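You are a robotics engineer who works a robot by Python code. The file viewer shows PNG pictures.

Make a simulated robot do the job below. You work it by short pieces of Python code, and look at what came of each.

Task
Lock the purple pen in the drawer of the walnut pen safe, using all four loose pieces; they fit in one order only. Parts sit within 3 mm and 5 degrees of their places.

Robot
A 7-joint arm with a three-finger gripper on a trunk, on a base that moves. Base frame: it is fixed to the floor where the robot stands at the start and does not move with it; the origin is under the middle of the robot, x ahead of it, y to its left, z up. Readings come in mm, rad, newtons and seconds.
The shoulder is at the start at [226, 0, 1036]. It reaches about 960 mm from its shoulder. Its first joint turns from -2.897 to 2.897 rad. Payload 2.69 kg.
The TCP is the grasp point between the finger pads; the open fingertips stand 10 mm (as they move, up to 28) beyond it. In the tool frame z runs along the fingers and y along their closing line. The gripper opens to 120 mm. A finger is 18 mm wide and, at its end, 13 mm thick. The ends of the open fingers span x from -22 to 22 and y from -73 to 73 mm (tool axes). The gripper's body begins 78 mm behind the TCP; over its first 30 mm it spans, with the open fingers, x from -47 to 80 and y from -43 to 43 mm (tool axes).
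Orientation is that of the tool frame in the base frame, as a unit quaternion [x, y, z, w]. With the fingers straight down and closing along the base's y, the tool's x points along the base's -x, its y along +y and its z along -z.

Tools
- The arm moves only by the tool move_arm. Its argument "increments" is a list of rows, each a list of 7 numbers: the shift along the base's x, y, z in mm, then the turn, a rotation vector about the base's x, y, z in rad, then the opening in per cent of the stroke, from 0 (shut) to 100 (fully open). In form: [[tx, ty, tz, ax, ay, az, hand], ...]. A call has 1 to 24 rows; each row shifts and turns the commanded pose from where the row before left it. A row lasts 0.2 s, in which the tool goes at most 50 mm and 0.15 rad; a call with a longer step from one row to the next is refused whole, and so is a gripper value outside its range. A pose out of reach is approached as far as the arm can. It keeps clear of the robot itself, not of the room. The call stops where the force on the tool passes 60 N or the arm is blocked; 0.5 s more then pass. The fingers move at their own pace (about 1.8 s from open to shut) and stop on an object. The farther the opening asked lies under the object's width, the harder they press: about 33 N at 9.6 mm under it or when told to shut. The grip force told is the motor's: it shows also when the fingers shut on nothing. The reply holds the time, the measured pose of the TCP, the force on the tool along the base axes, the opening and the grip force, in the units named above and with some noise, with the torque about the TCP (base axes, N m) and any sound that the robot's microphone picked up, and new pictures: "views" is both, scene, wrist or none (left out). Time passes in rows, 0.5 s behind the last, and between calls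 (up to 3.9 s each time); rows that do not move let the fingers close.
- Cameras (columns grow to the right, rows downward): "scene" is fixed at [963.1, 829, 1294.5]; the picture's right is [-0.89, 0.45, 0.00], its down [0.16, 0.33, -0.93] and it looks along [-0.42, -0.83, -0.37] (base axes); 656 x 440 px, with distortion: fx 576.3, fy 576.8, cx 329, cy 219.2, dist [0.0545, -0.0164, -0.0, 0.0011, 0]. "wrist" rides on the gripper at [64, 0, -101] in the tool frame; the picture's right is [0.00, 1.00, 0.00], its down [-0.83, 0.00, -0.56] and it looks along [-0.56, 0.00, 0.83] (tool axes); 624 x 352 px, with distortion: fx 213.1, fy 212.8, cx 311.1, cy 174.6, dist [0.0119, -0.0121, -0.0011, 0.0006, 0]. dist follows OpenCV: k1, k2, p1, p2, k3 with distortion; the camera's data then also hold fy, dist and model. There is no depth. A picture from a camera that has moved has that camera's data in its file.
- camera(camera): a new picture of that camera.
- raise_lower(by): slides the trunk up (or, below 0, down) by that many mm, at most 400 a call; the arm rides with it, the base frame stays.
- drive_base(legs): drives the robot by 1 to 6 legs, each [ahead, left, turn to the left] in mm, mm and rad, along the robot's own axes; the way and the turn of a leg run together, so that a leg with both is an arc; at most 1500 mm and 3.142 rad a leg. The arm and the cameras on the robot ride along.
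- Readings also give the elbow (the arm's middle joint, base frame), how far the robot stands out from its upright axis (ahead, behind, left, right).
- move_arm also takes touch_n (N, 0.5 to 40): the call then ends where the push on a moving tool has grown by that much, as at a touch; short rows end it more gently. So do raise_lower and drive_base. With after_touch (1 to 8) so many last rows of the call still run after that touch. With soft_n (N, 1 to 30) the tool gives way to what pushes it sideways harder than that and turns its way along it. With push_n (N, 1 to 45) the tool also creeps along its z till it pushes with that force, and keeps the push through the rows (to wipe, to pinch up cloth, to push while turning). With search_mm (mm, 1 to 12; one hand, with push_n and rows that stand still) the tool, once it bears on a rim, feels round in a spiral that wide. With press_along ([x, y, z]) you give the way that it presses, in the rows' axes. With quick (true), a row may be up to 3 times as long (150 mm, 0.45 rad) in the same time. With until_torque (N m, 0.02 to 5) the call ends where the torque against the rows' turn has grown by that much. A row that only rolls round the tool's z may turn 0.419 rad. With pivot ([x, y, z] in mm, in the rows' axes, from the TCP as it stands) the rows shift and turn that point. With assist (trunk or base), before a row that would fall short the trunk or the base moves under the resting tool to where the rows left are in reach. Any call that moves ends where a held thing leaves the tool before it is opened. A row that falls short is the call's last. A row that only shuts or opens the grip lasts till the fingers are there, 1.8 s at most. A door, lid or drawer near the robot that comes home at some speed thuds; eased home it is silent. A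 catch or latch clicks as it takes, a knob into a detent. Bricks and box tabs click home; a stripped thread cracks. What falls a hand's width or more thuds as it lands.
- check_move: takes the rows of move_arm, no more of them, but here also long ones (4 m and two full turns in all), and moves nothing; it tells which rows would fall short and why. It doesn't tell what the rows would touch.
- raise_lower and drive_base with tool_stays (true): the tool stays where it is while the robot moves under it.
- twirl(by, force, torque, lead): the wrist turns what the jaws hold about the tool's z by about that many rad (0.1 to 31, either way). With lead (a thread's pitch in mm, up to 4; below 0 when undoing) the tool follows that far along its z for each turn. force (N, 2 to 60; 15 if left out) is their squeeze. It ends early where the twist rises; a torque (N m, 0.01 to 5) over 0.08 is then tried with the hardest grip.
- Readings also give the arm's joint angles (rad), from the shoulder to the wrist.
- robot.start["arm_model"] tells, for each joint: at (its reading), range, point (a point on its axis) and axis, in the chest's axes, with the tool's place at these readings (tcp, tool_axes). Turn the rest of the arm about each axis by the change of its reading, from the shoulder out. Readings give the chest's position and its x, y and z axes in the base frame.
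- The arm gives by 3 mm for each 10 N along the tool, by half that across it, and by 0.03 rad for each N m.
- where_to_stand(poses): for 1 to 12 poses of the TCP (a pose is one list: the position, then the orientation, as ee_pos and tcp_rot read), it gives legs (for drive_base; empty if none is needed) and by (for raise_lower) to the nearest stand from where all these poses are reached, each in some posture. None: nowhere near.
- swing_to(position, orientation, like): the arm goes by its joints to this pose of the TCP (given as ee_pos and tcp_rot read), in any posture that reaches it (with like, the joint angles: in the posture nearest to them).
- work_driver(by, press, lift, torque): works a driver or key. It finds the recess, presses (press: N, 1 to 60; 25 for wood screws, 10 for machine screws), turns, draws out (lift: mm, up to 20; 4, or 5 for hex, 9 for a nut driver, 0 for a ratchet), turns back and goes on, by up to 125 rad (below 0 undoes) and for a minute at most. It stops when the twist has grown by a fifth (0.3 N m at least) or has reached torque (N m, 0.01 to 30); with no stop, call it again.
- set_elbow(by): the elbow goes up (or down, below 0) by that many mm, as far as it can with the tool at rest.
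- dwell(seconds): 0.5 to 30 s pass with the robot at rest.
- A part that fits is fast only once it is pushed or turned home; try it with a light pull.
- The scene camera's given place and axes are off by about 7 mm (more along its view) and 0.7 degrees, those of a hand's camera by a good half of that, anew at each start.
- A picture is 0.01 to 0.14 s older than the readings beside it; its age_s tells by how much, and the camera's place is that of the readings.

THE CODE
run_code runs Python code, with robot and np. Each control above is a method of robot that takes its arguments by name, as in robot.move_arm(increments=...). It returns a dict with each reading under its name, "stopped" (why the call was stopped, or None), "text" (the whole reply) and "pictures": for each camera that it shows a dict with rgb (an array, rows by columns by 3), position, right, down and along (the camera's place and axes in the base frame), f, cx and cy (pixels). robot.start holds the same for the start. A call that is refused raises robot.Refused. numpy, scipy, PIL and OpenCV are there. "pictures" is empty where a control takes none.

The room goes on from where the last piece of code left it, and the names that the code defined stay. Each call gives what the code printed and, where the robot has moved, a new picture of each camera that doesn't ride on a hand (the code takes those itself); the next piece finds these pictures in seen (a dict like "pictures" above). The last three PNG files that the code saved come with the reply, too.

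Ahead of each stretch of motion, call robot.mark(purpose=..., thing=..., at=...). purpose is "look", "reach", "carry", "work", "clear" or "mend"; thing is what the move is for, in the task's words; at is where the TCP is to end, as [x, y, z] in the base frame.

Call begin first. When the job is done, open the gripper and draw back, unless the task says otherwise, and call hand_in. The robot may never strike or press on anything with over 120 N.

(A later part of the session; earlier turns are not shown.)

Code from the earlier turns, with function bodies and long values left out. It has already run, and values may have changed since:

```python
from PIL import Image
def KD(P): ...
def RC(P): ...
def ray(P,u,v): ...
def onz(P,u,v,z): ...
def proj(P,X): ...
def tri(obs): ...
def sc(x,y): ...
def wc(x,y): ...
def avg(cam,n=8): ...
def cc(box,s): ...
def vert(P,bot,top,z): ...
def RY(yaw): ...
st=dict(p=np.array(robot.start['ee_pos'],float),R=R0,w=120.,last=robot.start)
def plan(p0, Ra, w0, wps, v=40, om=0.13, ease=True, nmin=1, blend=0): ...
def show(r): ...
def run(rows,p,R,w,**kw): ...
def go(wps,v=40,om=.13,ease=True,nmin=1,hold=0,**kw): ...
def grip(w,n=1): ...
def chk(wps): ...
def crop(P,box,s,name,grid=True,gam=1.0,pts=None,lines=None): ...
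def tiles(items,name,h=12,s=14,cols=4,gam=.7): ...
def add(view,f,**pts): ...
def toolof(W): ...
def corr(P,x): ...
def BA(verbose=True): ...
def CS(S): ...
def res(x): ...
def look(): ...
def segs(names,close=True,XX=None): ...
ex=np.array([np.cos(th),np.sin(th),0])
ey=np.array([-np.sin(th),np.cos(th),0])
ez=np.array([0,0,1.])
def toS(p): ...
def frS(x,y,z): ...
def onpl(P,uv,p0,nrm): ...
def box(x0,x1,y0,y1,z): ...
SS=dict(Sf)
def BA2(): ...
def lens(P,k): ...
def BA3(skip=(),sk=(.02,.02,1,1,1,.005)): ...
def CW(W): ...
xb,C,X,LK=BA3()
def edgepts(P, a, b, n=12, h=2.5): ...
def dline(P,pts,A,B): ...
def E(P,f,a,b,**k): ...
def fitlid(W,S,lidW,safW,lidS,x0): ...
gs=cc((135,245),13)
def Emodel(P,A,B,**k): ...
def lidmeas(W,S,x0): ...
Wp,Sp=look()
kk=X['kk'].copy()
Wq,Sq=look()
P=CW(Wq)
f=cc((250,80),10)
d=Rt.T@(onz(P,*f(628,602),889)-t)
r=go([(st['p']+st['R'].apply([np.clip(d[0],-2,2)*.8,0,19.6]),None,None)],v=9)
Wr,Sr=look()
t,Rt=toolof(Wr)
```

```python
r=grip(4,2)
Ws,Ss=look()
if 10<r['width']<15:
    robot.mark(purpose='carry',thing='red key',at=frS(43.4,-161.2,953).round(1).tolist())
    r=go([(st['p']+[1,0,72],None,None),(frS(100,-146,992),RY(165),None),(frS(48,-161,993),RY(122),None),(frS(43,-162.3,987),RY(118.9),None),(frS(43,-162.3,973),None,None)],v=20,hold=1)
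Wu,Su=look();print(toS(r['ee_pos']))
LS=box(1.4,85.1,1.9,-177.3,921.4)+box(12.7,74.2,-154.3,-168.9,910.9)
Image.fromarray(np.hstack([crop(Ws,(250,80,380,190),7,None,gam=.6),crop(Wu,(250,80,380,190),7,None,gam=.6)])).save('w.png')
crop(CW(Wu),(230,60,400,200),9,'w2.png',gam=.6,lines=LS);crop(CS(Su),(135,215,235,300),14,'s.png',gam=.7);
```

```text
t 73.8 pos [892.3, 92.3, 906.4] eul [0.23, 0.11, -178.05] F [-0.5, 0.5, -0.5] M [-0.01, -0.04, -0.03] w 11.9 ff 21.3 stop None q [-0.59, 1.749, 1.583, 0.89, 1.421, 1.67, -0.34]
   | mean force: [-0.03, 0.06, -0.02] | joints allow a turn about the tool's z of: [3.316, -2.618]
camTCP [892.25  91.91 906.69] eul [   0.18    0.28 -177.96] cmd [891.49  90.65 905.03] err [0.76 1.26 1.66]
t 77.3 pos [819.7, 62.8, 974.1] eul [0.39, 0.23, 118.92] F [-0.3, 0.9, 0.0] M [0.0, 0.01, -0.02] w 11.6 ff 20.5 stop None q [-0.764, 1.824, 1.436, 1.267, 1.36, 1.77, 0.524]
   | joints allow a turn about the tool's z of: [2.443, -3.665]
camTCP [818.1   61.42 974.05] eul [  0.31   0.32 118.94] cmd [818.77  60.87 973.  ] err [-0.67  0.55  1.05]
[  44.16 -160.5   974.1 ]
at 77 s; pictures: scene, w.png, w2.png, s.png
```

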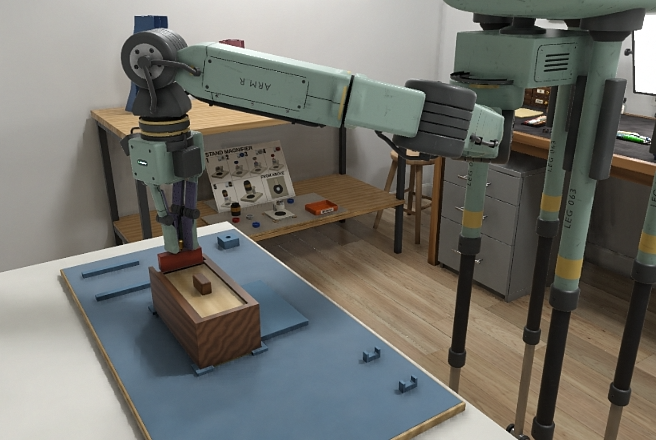

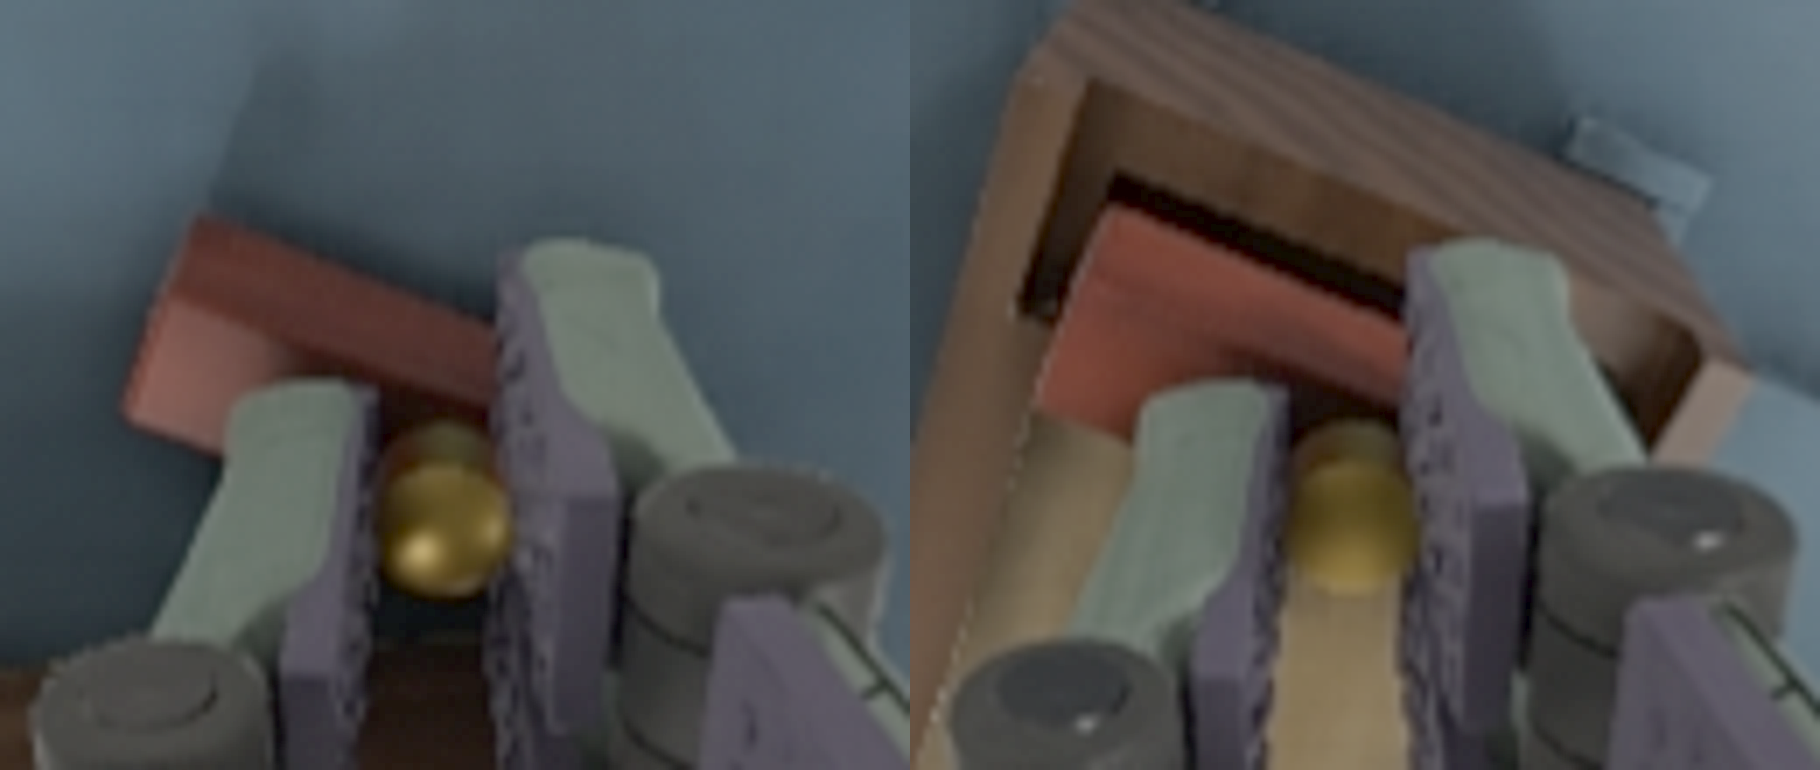

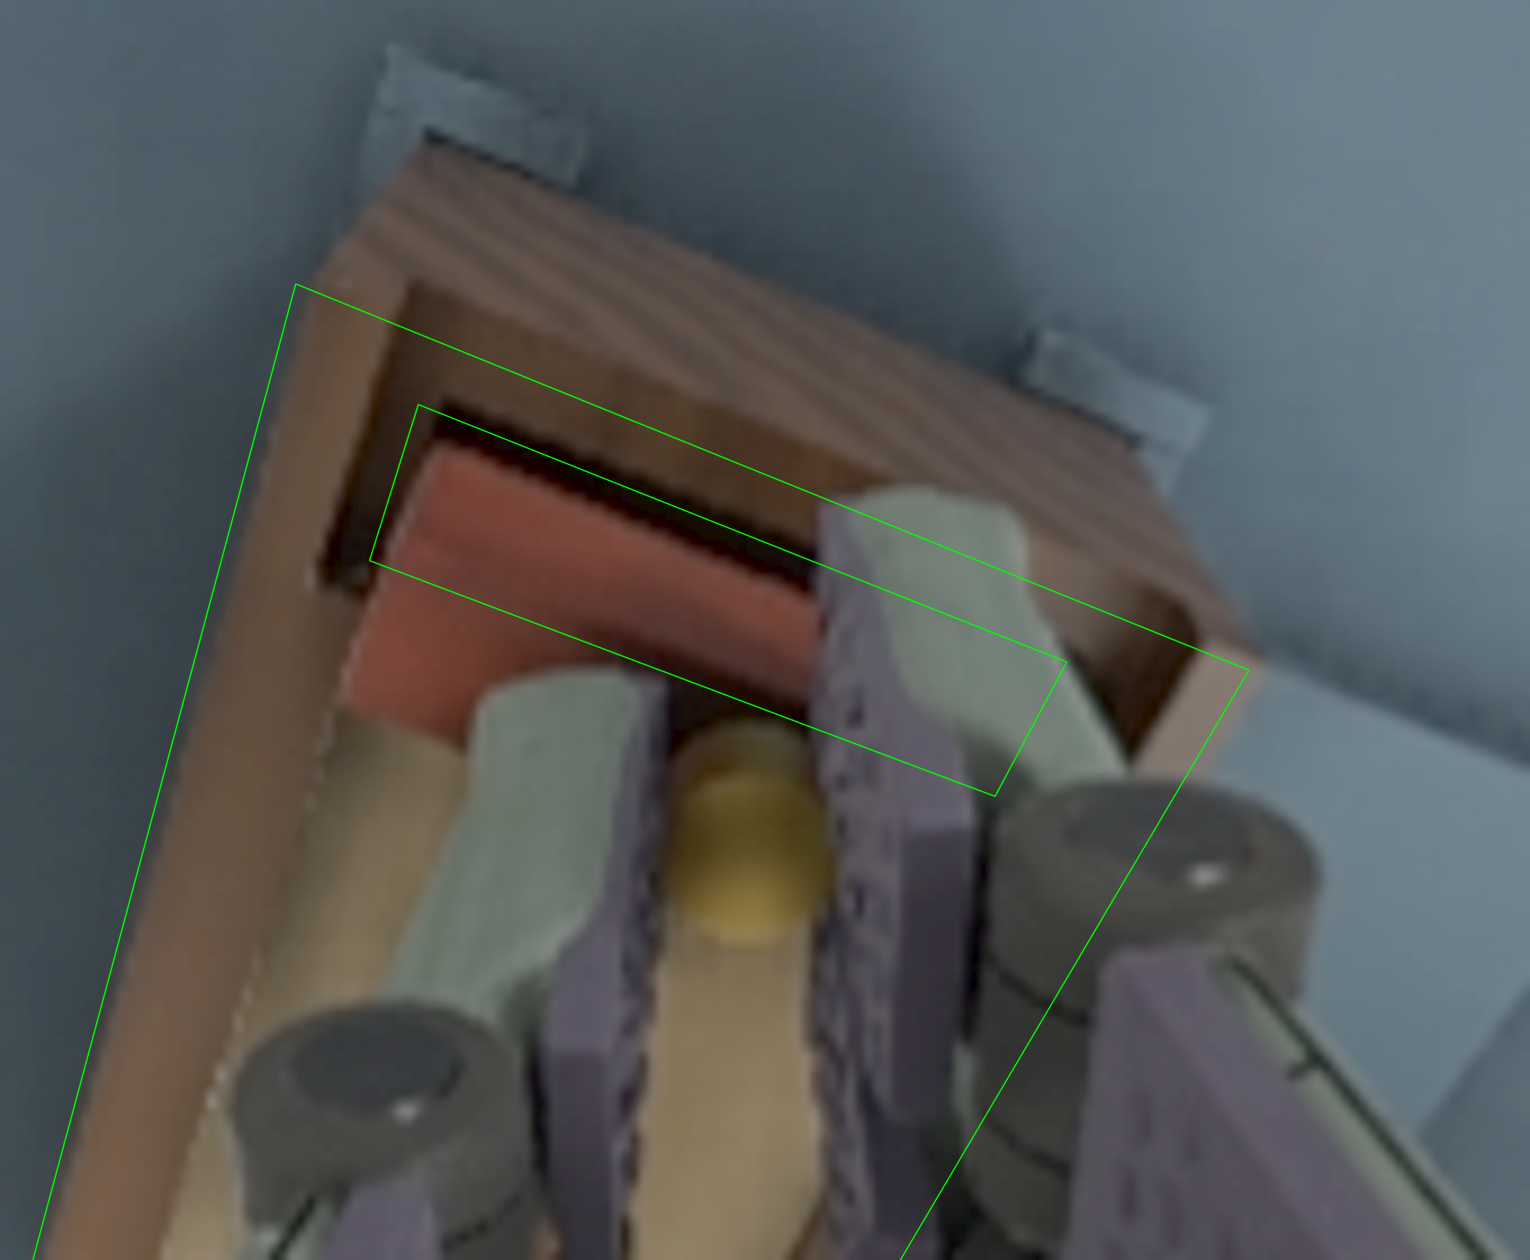

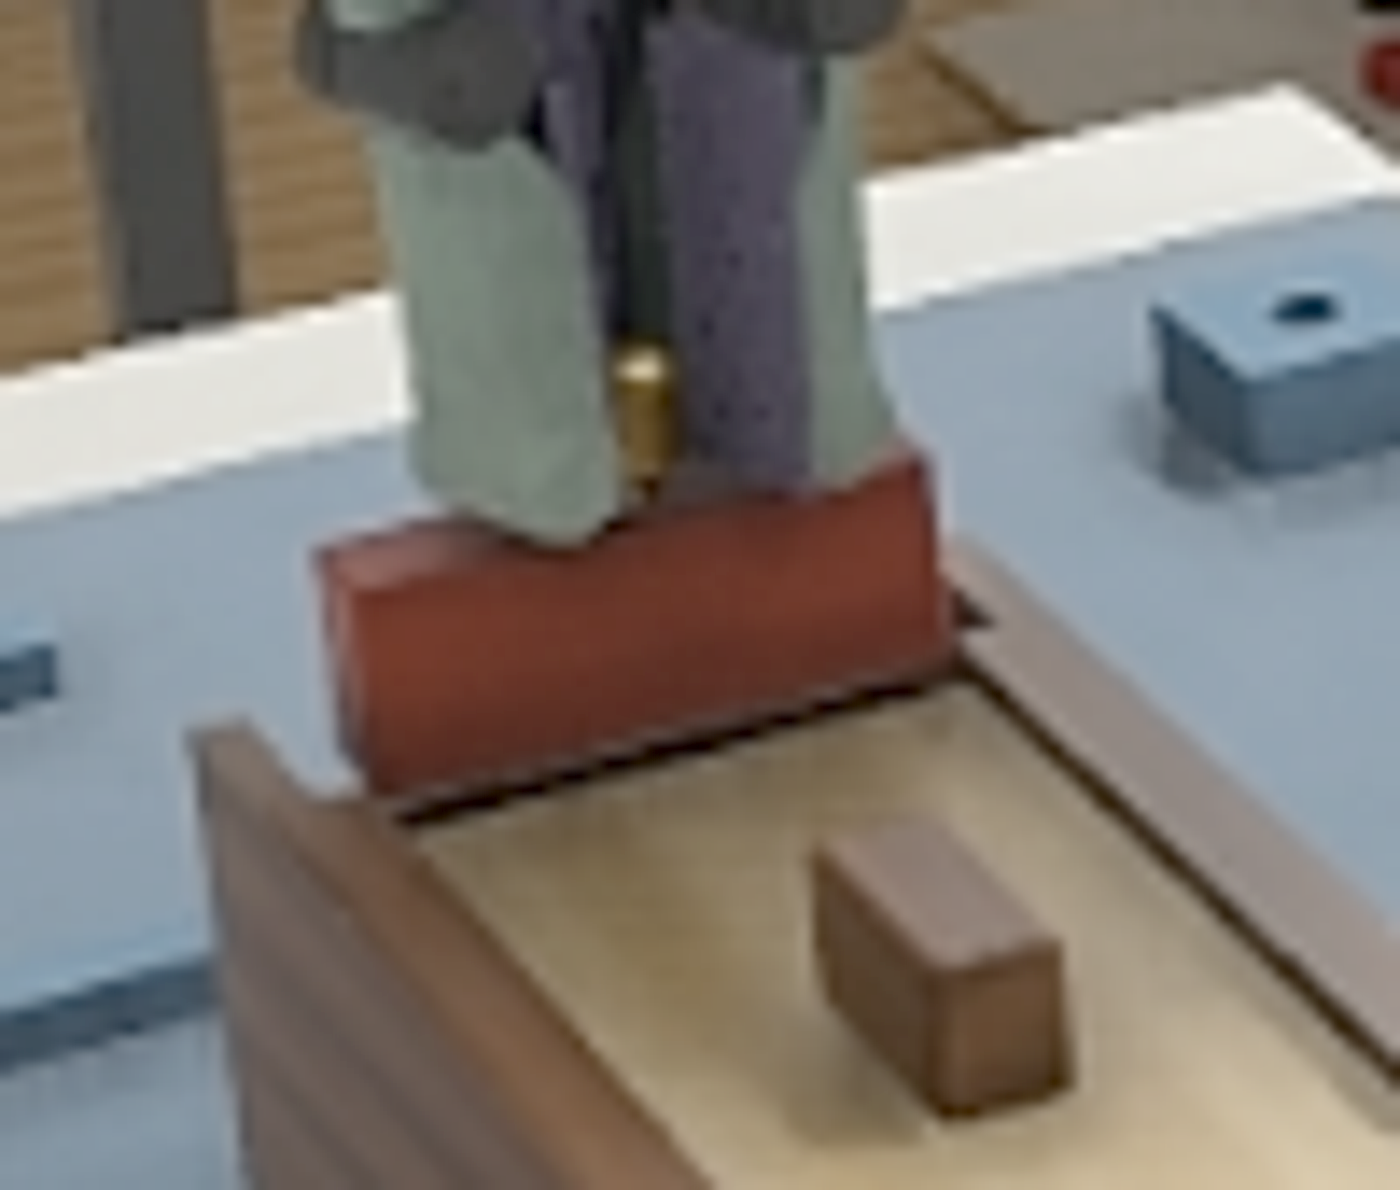

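```python
P=CW(Wu);f=cc((230,60),9);g=cc((135,215),14);Ps=CS(Su)
def lineS(P,pts,z):
    q=np.array([toS(onz(P,*p,z)) for p in pts]);k=np.polyfit(q[:,0],q[:,1],1);return 'y@55 %.2f y@43 %.2f ang %.2f'%(np.polyval(k,55),np.polyval(k,43.4),np.degrees(k[0]))
print('slot',lineS(P,E(Wu,f,(460,402),(800,540),h=1.5,n=20),910.9))
for z in(919,920,921):
    print(z,'key W',lineS(P,E(Wu,f,(460,450),(800,594),h=1.5,n=20),z),toS(onz(P,*f(437,440),z)),'| key S',lineS(Ps,E(Su,g,(400,790),(930,662),h=1,n=20),z),toS(onz(Ps,*g(372,797),z)),toS(onz(Ps,*g(952,656),z)))
print('slot corner',toS(onz(P,*f(445,396),910.9)),'tFRo',toS(onz(P,*f(1271,660),921.4)),'tFRi',toS(onz(P,*f(1206,633),921.4)),'notch',toS(onz(P,*f(316,583),921.4)))
print('key top corners',toS(onz(P,*f(338,703),943)),toS(onz(Ps,*g(350,592),943)),toS(onz(Ps,*g(935,458),943)),toS(onz(Ps,*g(308,550),943)))
for nm,a,b,z in [('front outer',(1270,440),(1590,742),921.4),('rear outer',(260,400),(770,990),921.4),('end outer',(850,1003),(1580,772),921.4)]:
    for Sx in (SS,Sq,Su):
        q=np.array([toS(onz(Ps,*p,z)) for p in E(Sx,gs,a,b,h=1.5)]);print(nm,q.mean(0),end=' ')
    print()
crop(Wu,(255,85,335,150),18,'w2.png',gam=.5);
```

```text
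slot y@55 -170.43 y@43 -170.43 ang -0.01
919 key W y@55 -168.73 y@43 -168.38 ang -1.74 [  71.61 -169.23  919.  ] | key S y@55 -153.04 y@43 -152.78 ang -1.28 [  73.22 -156.95  919.  ] [  12.67 -154.55  919.  ]
920 key W y@55 -169.05 y@43 -168.70 ang -1.74 [  71.58 -169.55  920.  ] | key S y@55 -151.06 y@43 -150.80 ang -1.28 [  73.77 -154.97  920.  ] [  13.38 -152.58  920.  ]
921 key W y@55 -169.38 y@43 -169.02 ang -1.74 [  71.56 -169.87  921.  ] | key S y@55 -149.08 y@43 -148.82 ang -1.28 [  74.32 -152.99  921.  ] [  14.09 -150.61  921.  ]
slot corner [  72.28 -170.4   910.9 ] tFRo [   0.06 -178.78  921.4 ] tFRi [   6.44 -178.83  921.4 ] notch [  77.32 -154.93  921.4 ]
key top corners [  72.02 -155.65  943.  ] [  73.62 -154.35  943.  ] [  13.48 -151.85  943.  ] [  73.92 -166.27  943.  ]
front outer [  1.28 -38.69 921.4 ] front outer [  1.17 -38.78 921.4 ] front outer [  1.28 -38.69 921.4 ] 
rear outer [ 85.1  -71.57 921.4 ] rear outer [ 85.19 -71.5  921.4 ] rear outer [ 84.6  -71.98 921.4 ] 
end outer [ 42.72   1.91 921.4 ] end outer [ 42.86   2.4  921.4 ] end outer [ 42.86   2.4  921.4 ]
at 77 s; pictures: w2.png
```

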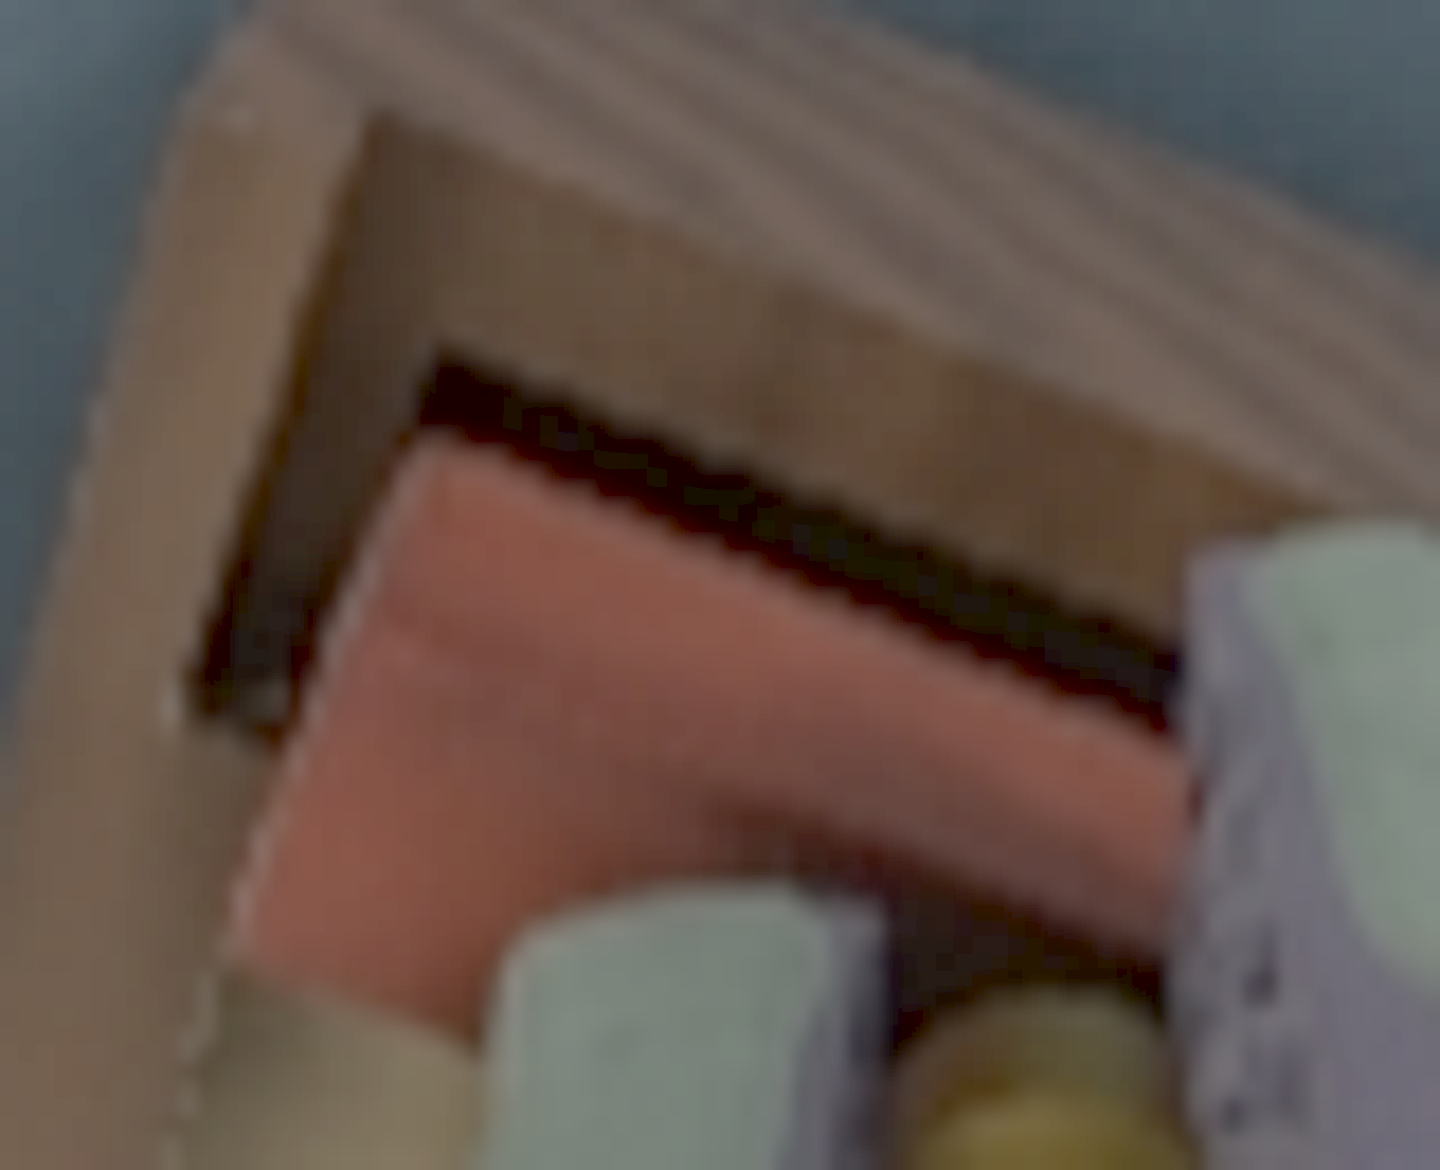

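```python
p=st['p']-1.1*ey
r=go([(p-1.5*ez,RY(120.6),None),(p-5.5*ez,None,None)],v=3,om=.03,ease=False,touch_n=4,hold=1)
Wv,Sv=look();print(toS(r['ee_pos']))
def keymeas(W,S,zk):
    P=CW(W);Ps=CS(S)
    kp=E(W,f,(460,450),(800,594),h=1.2,n=20)
    print('key W',lineS(P,kp,zk),toS(onz(P,*f(437,440),zk)))
    print('front outer x',np.mean([toS(onz(P,*p,921.4))[0] for p in Emodel(P,frS(.5,-177,921.4),frS(.5,-166,921.4),n=6,h=3)]))
    print('rear outer x',np.mean([toS(onz(P,*p,921.4))[0] for p in Emodel(P,frS(84.5,-165,921.4),frS(84.5,-120,921.4),n=10,h=3)]))
    print('end outer',lineS(P,Emodel(P,frS(76,-177.5,910.9),frS(42,-177.5,910.9),n=16,h=3),910.9))
keymeas(Wu,Su,919.2);keymeas(Wv,Sv,913.7)
crop(Wv,(255,85,335,150),18,'w2.png',gam=.5);crop(CS(Sv),(135,215,235,300),14,'s.png',gam=.7);
```

```text
t 78.6 pos [818.6, 62.3, 969.1] eul [0.1, 0.06, 120.25] F [0.3, -0.1, -0.9] M [-0.05, 0.02, -0.01] w 11.6 ff 20.6 stop None q [-0.768, 1.819, 1.443, 1.279, 1.365, 1.759, 0.496]
   | joints allow a turn about the tool's z of: [2.443, -3.491]
camTCP [818.79  61.54 969.39] eul [  0.06   0.01 120.31] cmd [818.91  59.78 967.5 ] err [-0.12  1.77  1.89]
[  43.   -160.86  969.1 ]
key W y@55 -168.79 y@43 -168.44 ang -1.74 [  71.6 -169.3  919.2]
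front outer x 0.12127565975323494
rear outer x 83.87728222146761
end outer y@55 -178.43 y@43 -178.40 ang -0.14
key W y@55 -167.86 y@43 -167.78 ang -0.41 [  72.58 -167.91  913.7 ]
front outer x 0.9232890854310529
rear outer x 84.68743393319308
end outer y@55 -177.47 y@43 -177.46 ang -0.04
at 79 s; pictures: scene, w2.png, s.png
```

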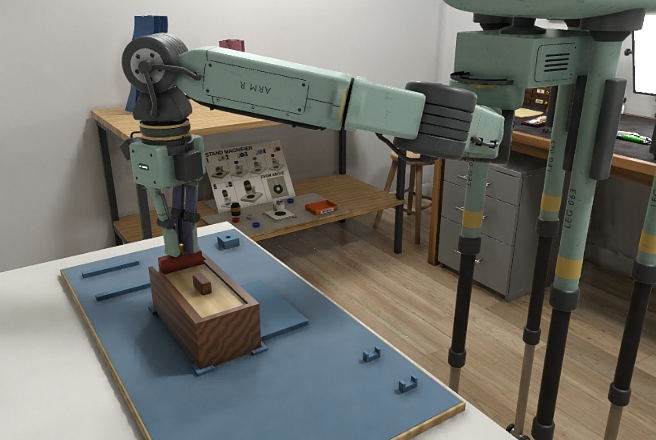

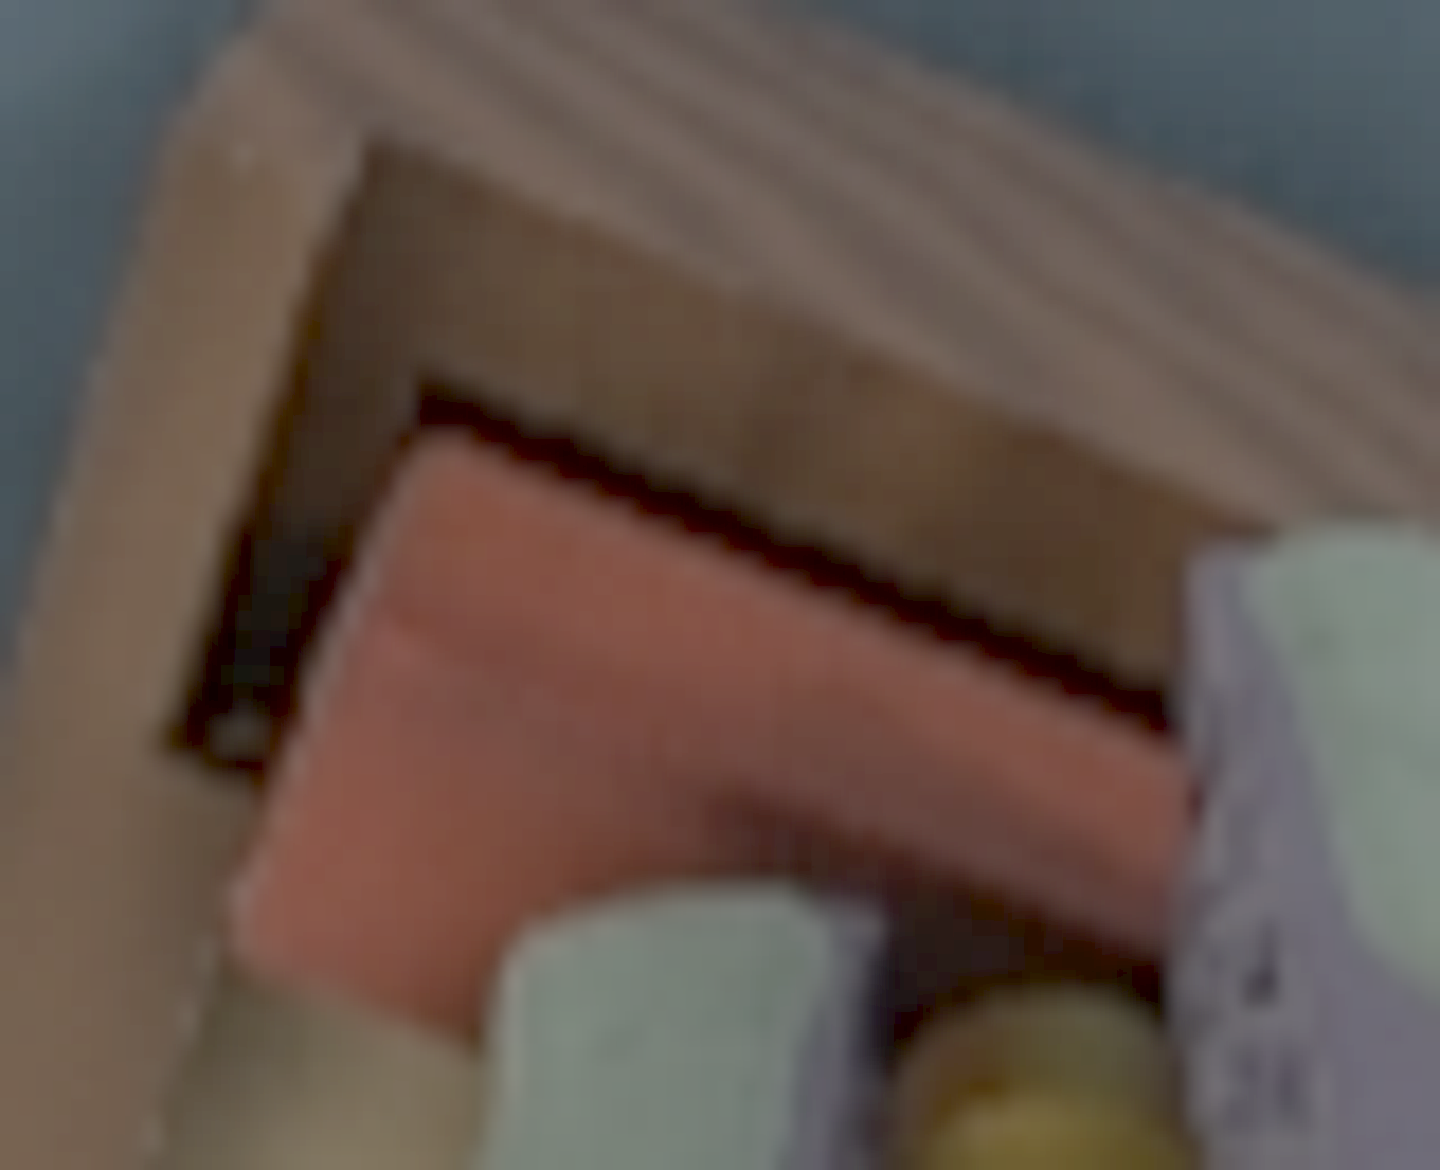

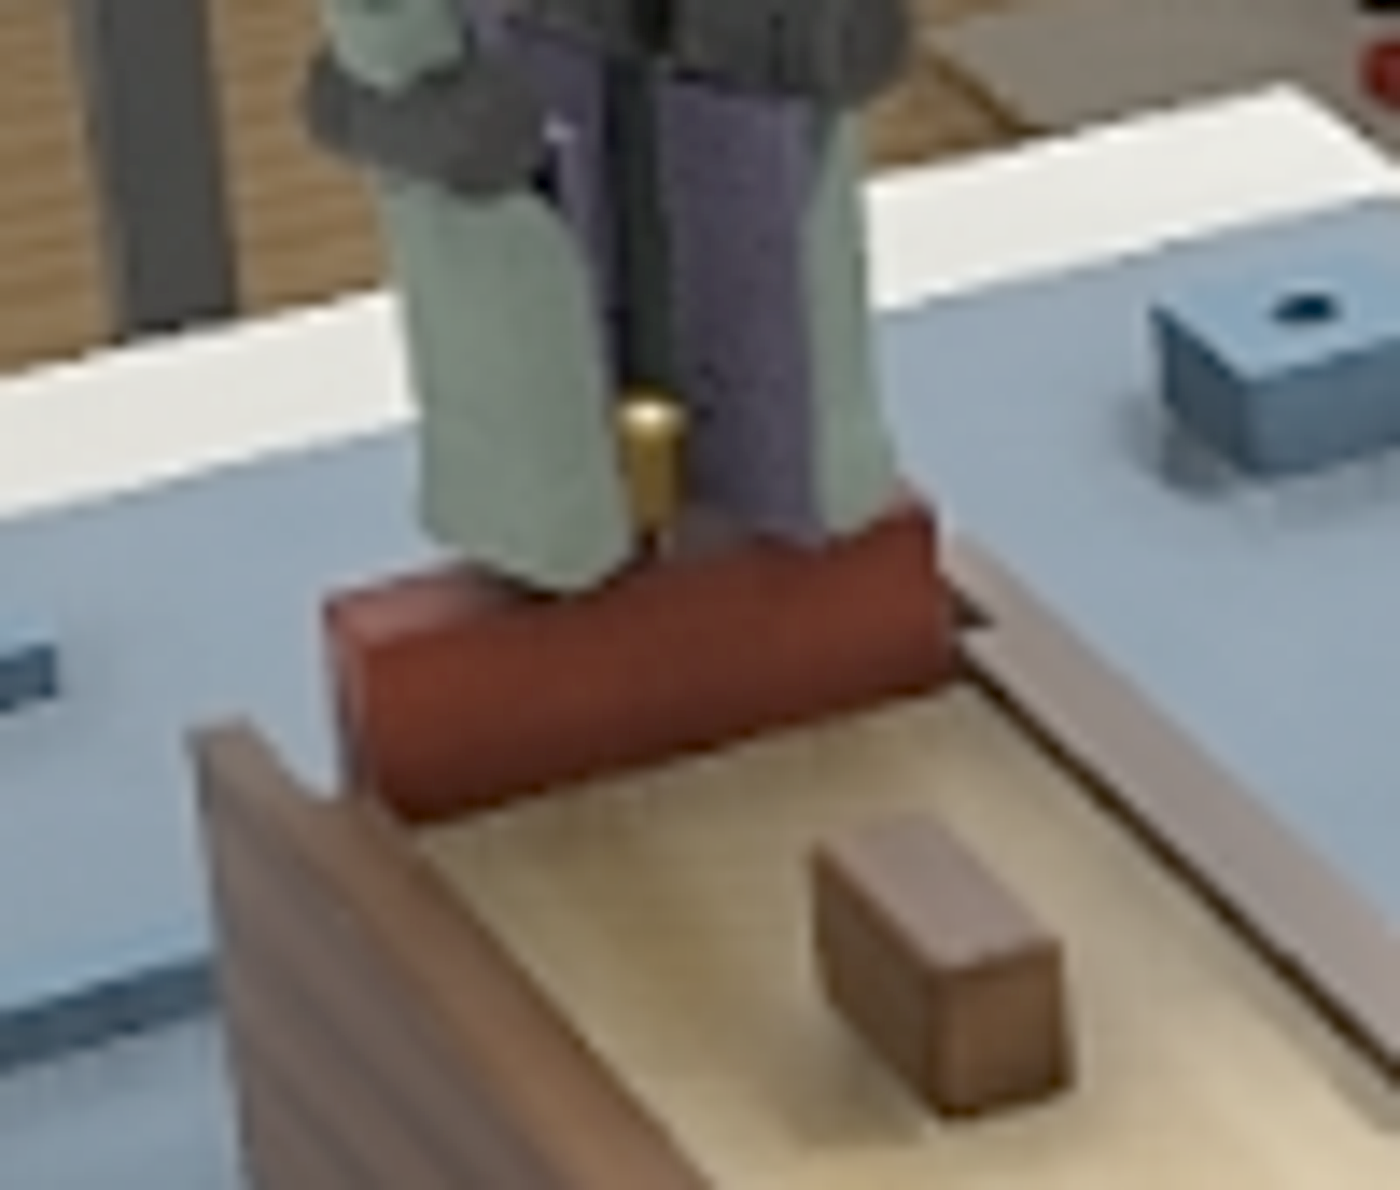

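```python
p=st['p']-.8*ey
r=go([(p-1.2*ez,RY(120.85),None),(p-18*ez,None,None)],v=2.5,om=.03,ease=False,touch_n=5)
Ww,Sw=look();print(toS(r['ee_pos']))
crop(Ww,(245,85,385,190),10,'w2.png',gam=.5);crop(CS(Sw),(135,215,235,300),14,'s.png',gam=.7);
```

```text
t 81.0 pos [819.3, 60.7, 952.5] eul [-0.2, -0.11, 120.67] F [-0.4, 1.3, 0.4] M [0.03, 0.01, 0.03] w 11.6 ff 20.7 stop stopped in row 8: the force on the tool changed by as much as was asked; the commanded pose now lies on the row's line, as far along as the tool got q [-0.773, 1.801, 1.459, 1.306, 1.379, 1.735, 0.473]
   | joints allow a turn about the tool's z of: [2.443, -3.491] | stopped in row 8: the force on the tool changed by as much as was asked; the commanded pose now lies on the row's line, as far along as the tool got
camTCP [819.27  60.67 952.35] eul [ -0.21  -0.04 120.82] cmd [819.3  60.7 952.5] err [-0.03 -0.03 -0.15]
[  43.5  -162.53  952.5 ]
at 81 s; pictures: scene, w2.png, s.png
```

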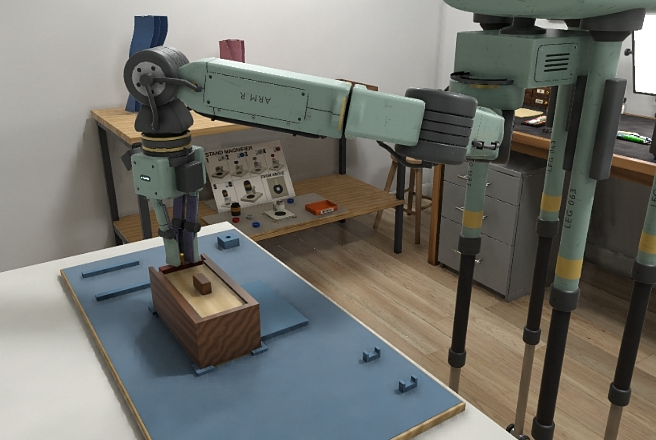

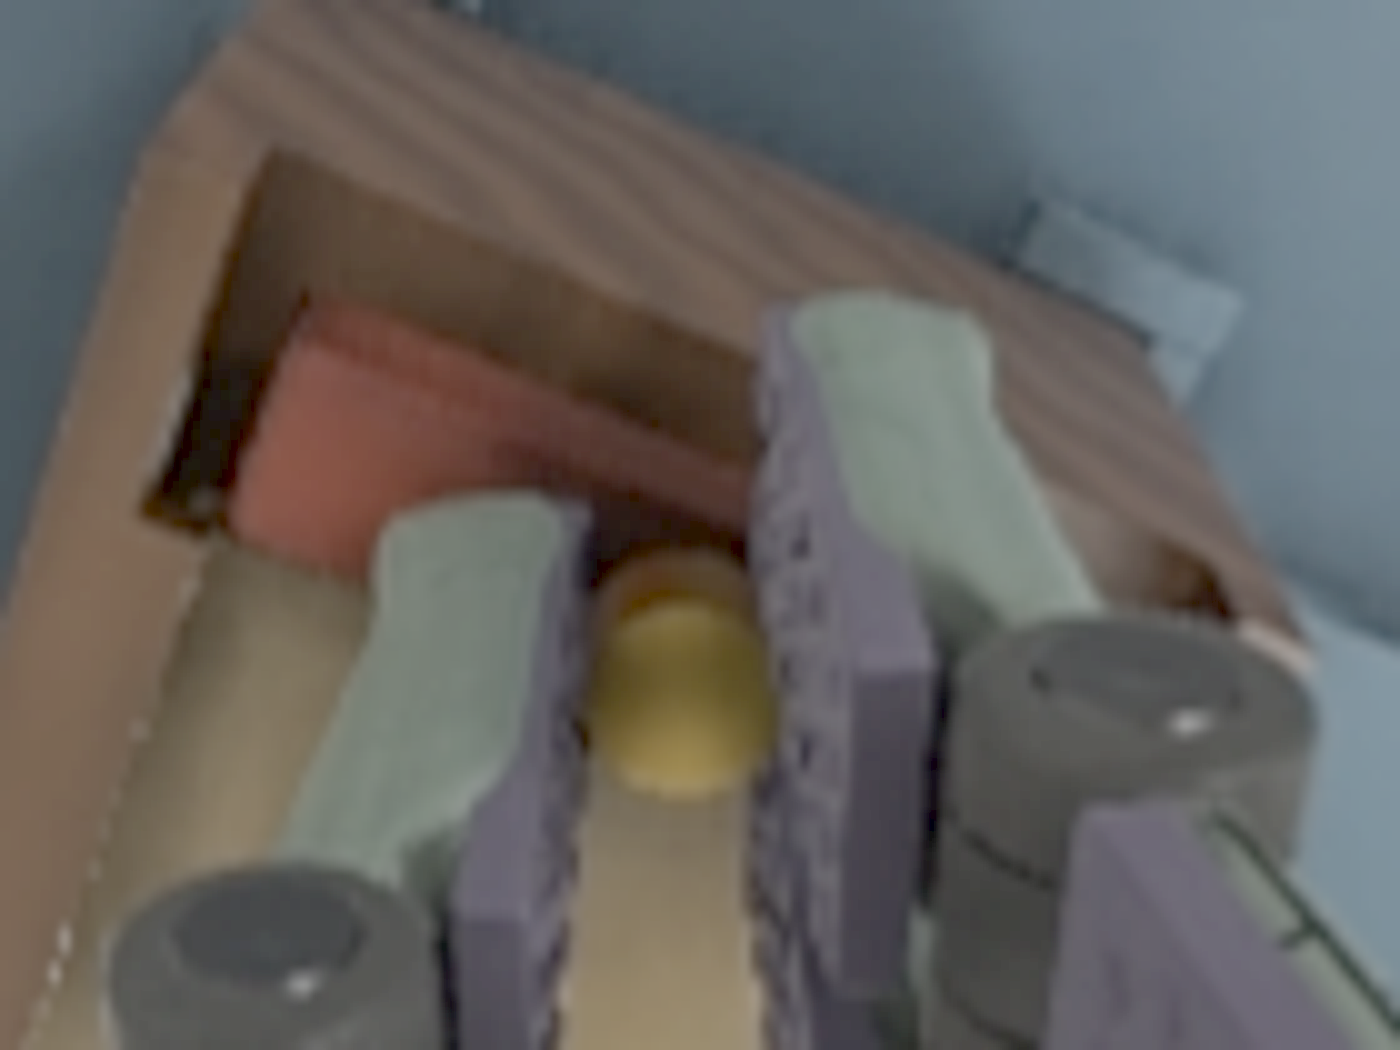

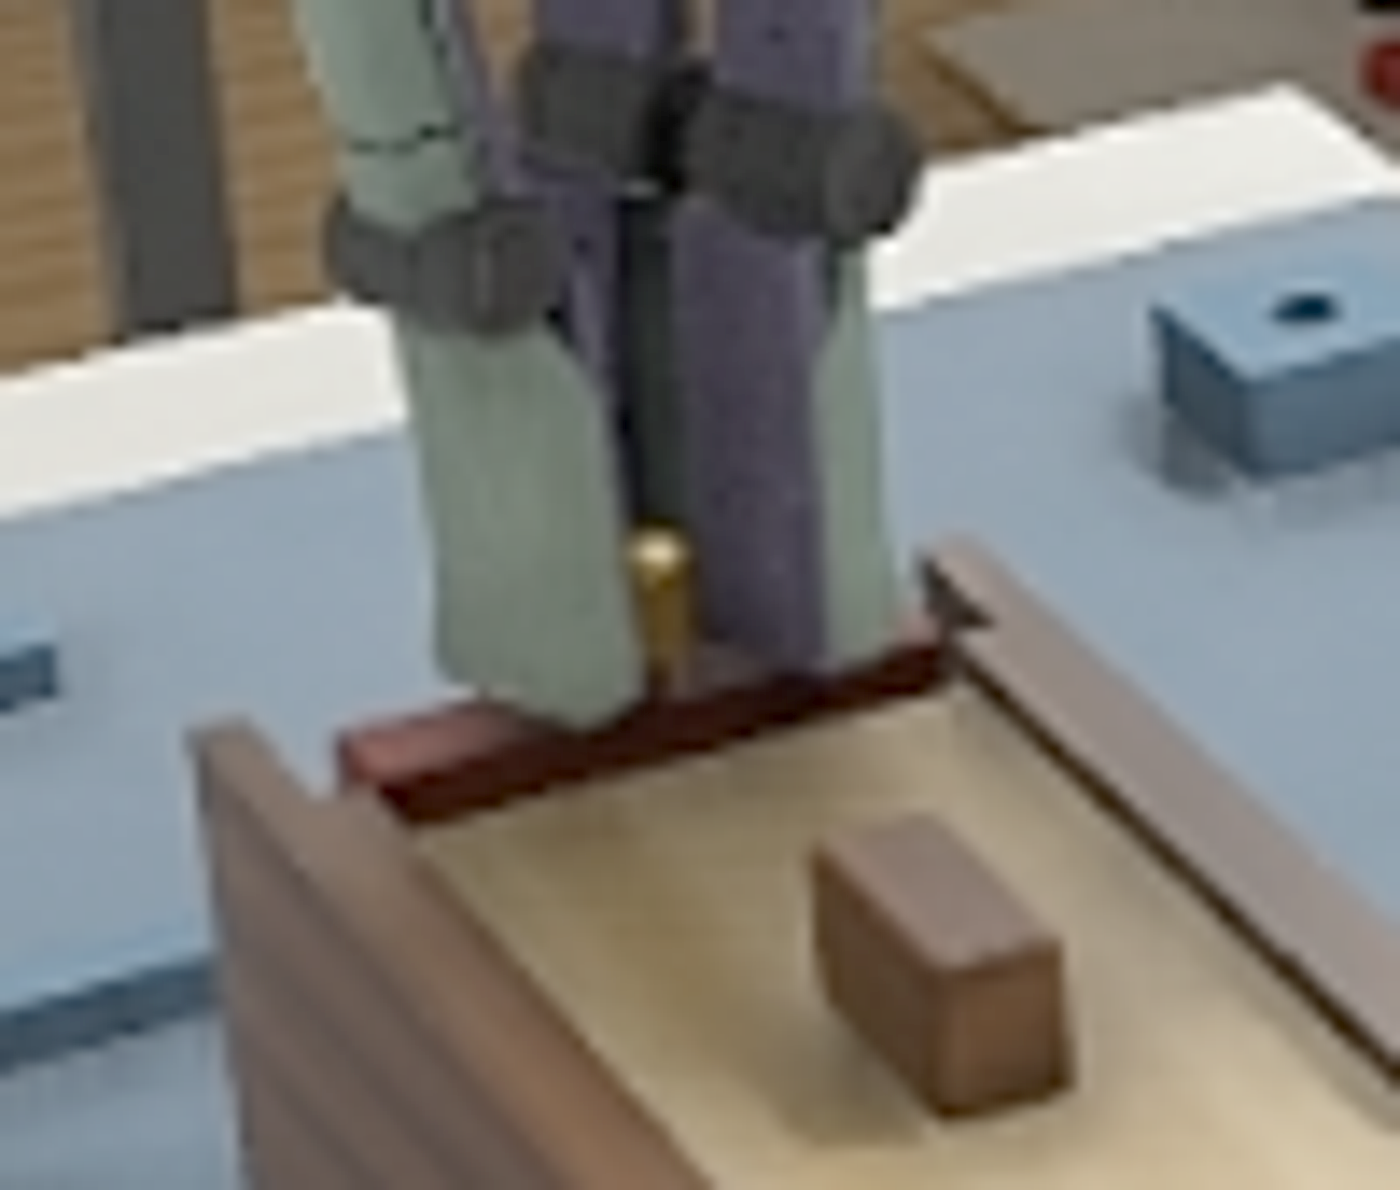

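```python
e=frS(-70,-160,1040)
robot.mark(purpose='clear',thing='red key',at=e.round(1).tolist())
r=grip(26,1)
r=go([(st['p']+30*ez,None,34),(e,None,80)],v=25)
Wx,Sx=look()
Image.fromarray((255*(Wx['rgb']/255.)**.7).astype(np.uint8)).resize((1872,1056),Image.BICUBIC).save('w.png');crop(CS(Sx),(120,220,320,385),7,'s.png',gam=.7);
```

```text
t 81.5 pos [819.2, 60.4, 952.4] eul [-0.2, -0.11, 120.67] F [-0.3, 1.0, 0.4] M [-0.02, -0.01, -0.02] w 25.5 ff 0.0 stop None q [-0.773, 1.801, 1.459, 1.306, 1.379, 1.735, 0.473]
   | mean force: [0.04, 0.48, 0.33] | joints allow a turn about the tool's z of: [2.443, -3.491]
t 83.5 pos [706.2, 50.9, 1040.5] eul [-0.31, 0.09, 120.92] F [0.4, -0.1, 1.0] M [0.0, -0.01, -0.02] w 80.5 ff 0.0 stop None q [-1.007, 1.92, 1.257, 1.663, 1.185, 1.829, 0.271]
   | joints allow a turn about the tool's z of: [2.793, -3.316]
camTCP [ 705.7    50.22 1040.49] eul [ -0.18   0.19 120.95] cmd [ 706.33   49.38 1040.  ] err [-0.64  0.84  0.49]
at 83 s; pictures: scene, w.png, s.png
```

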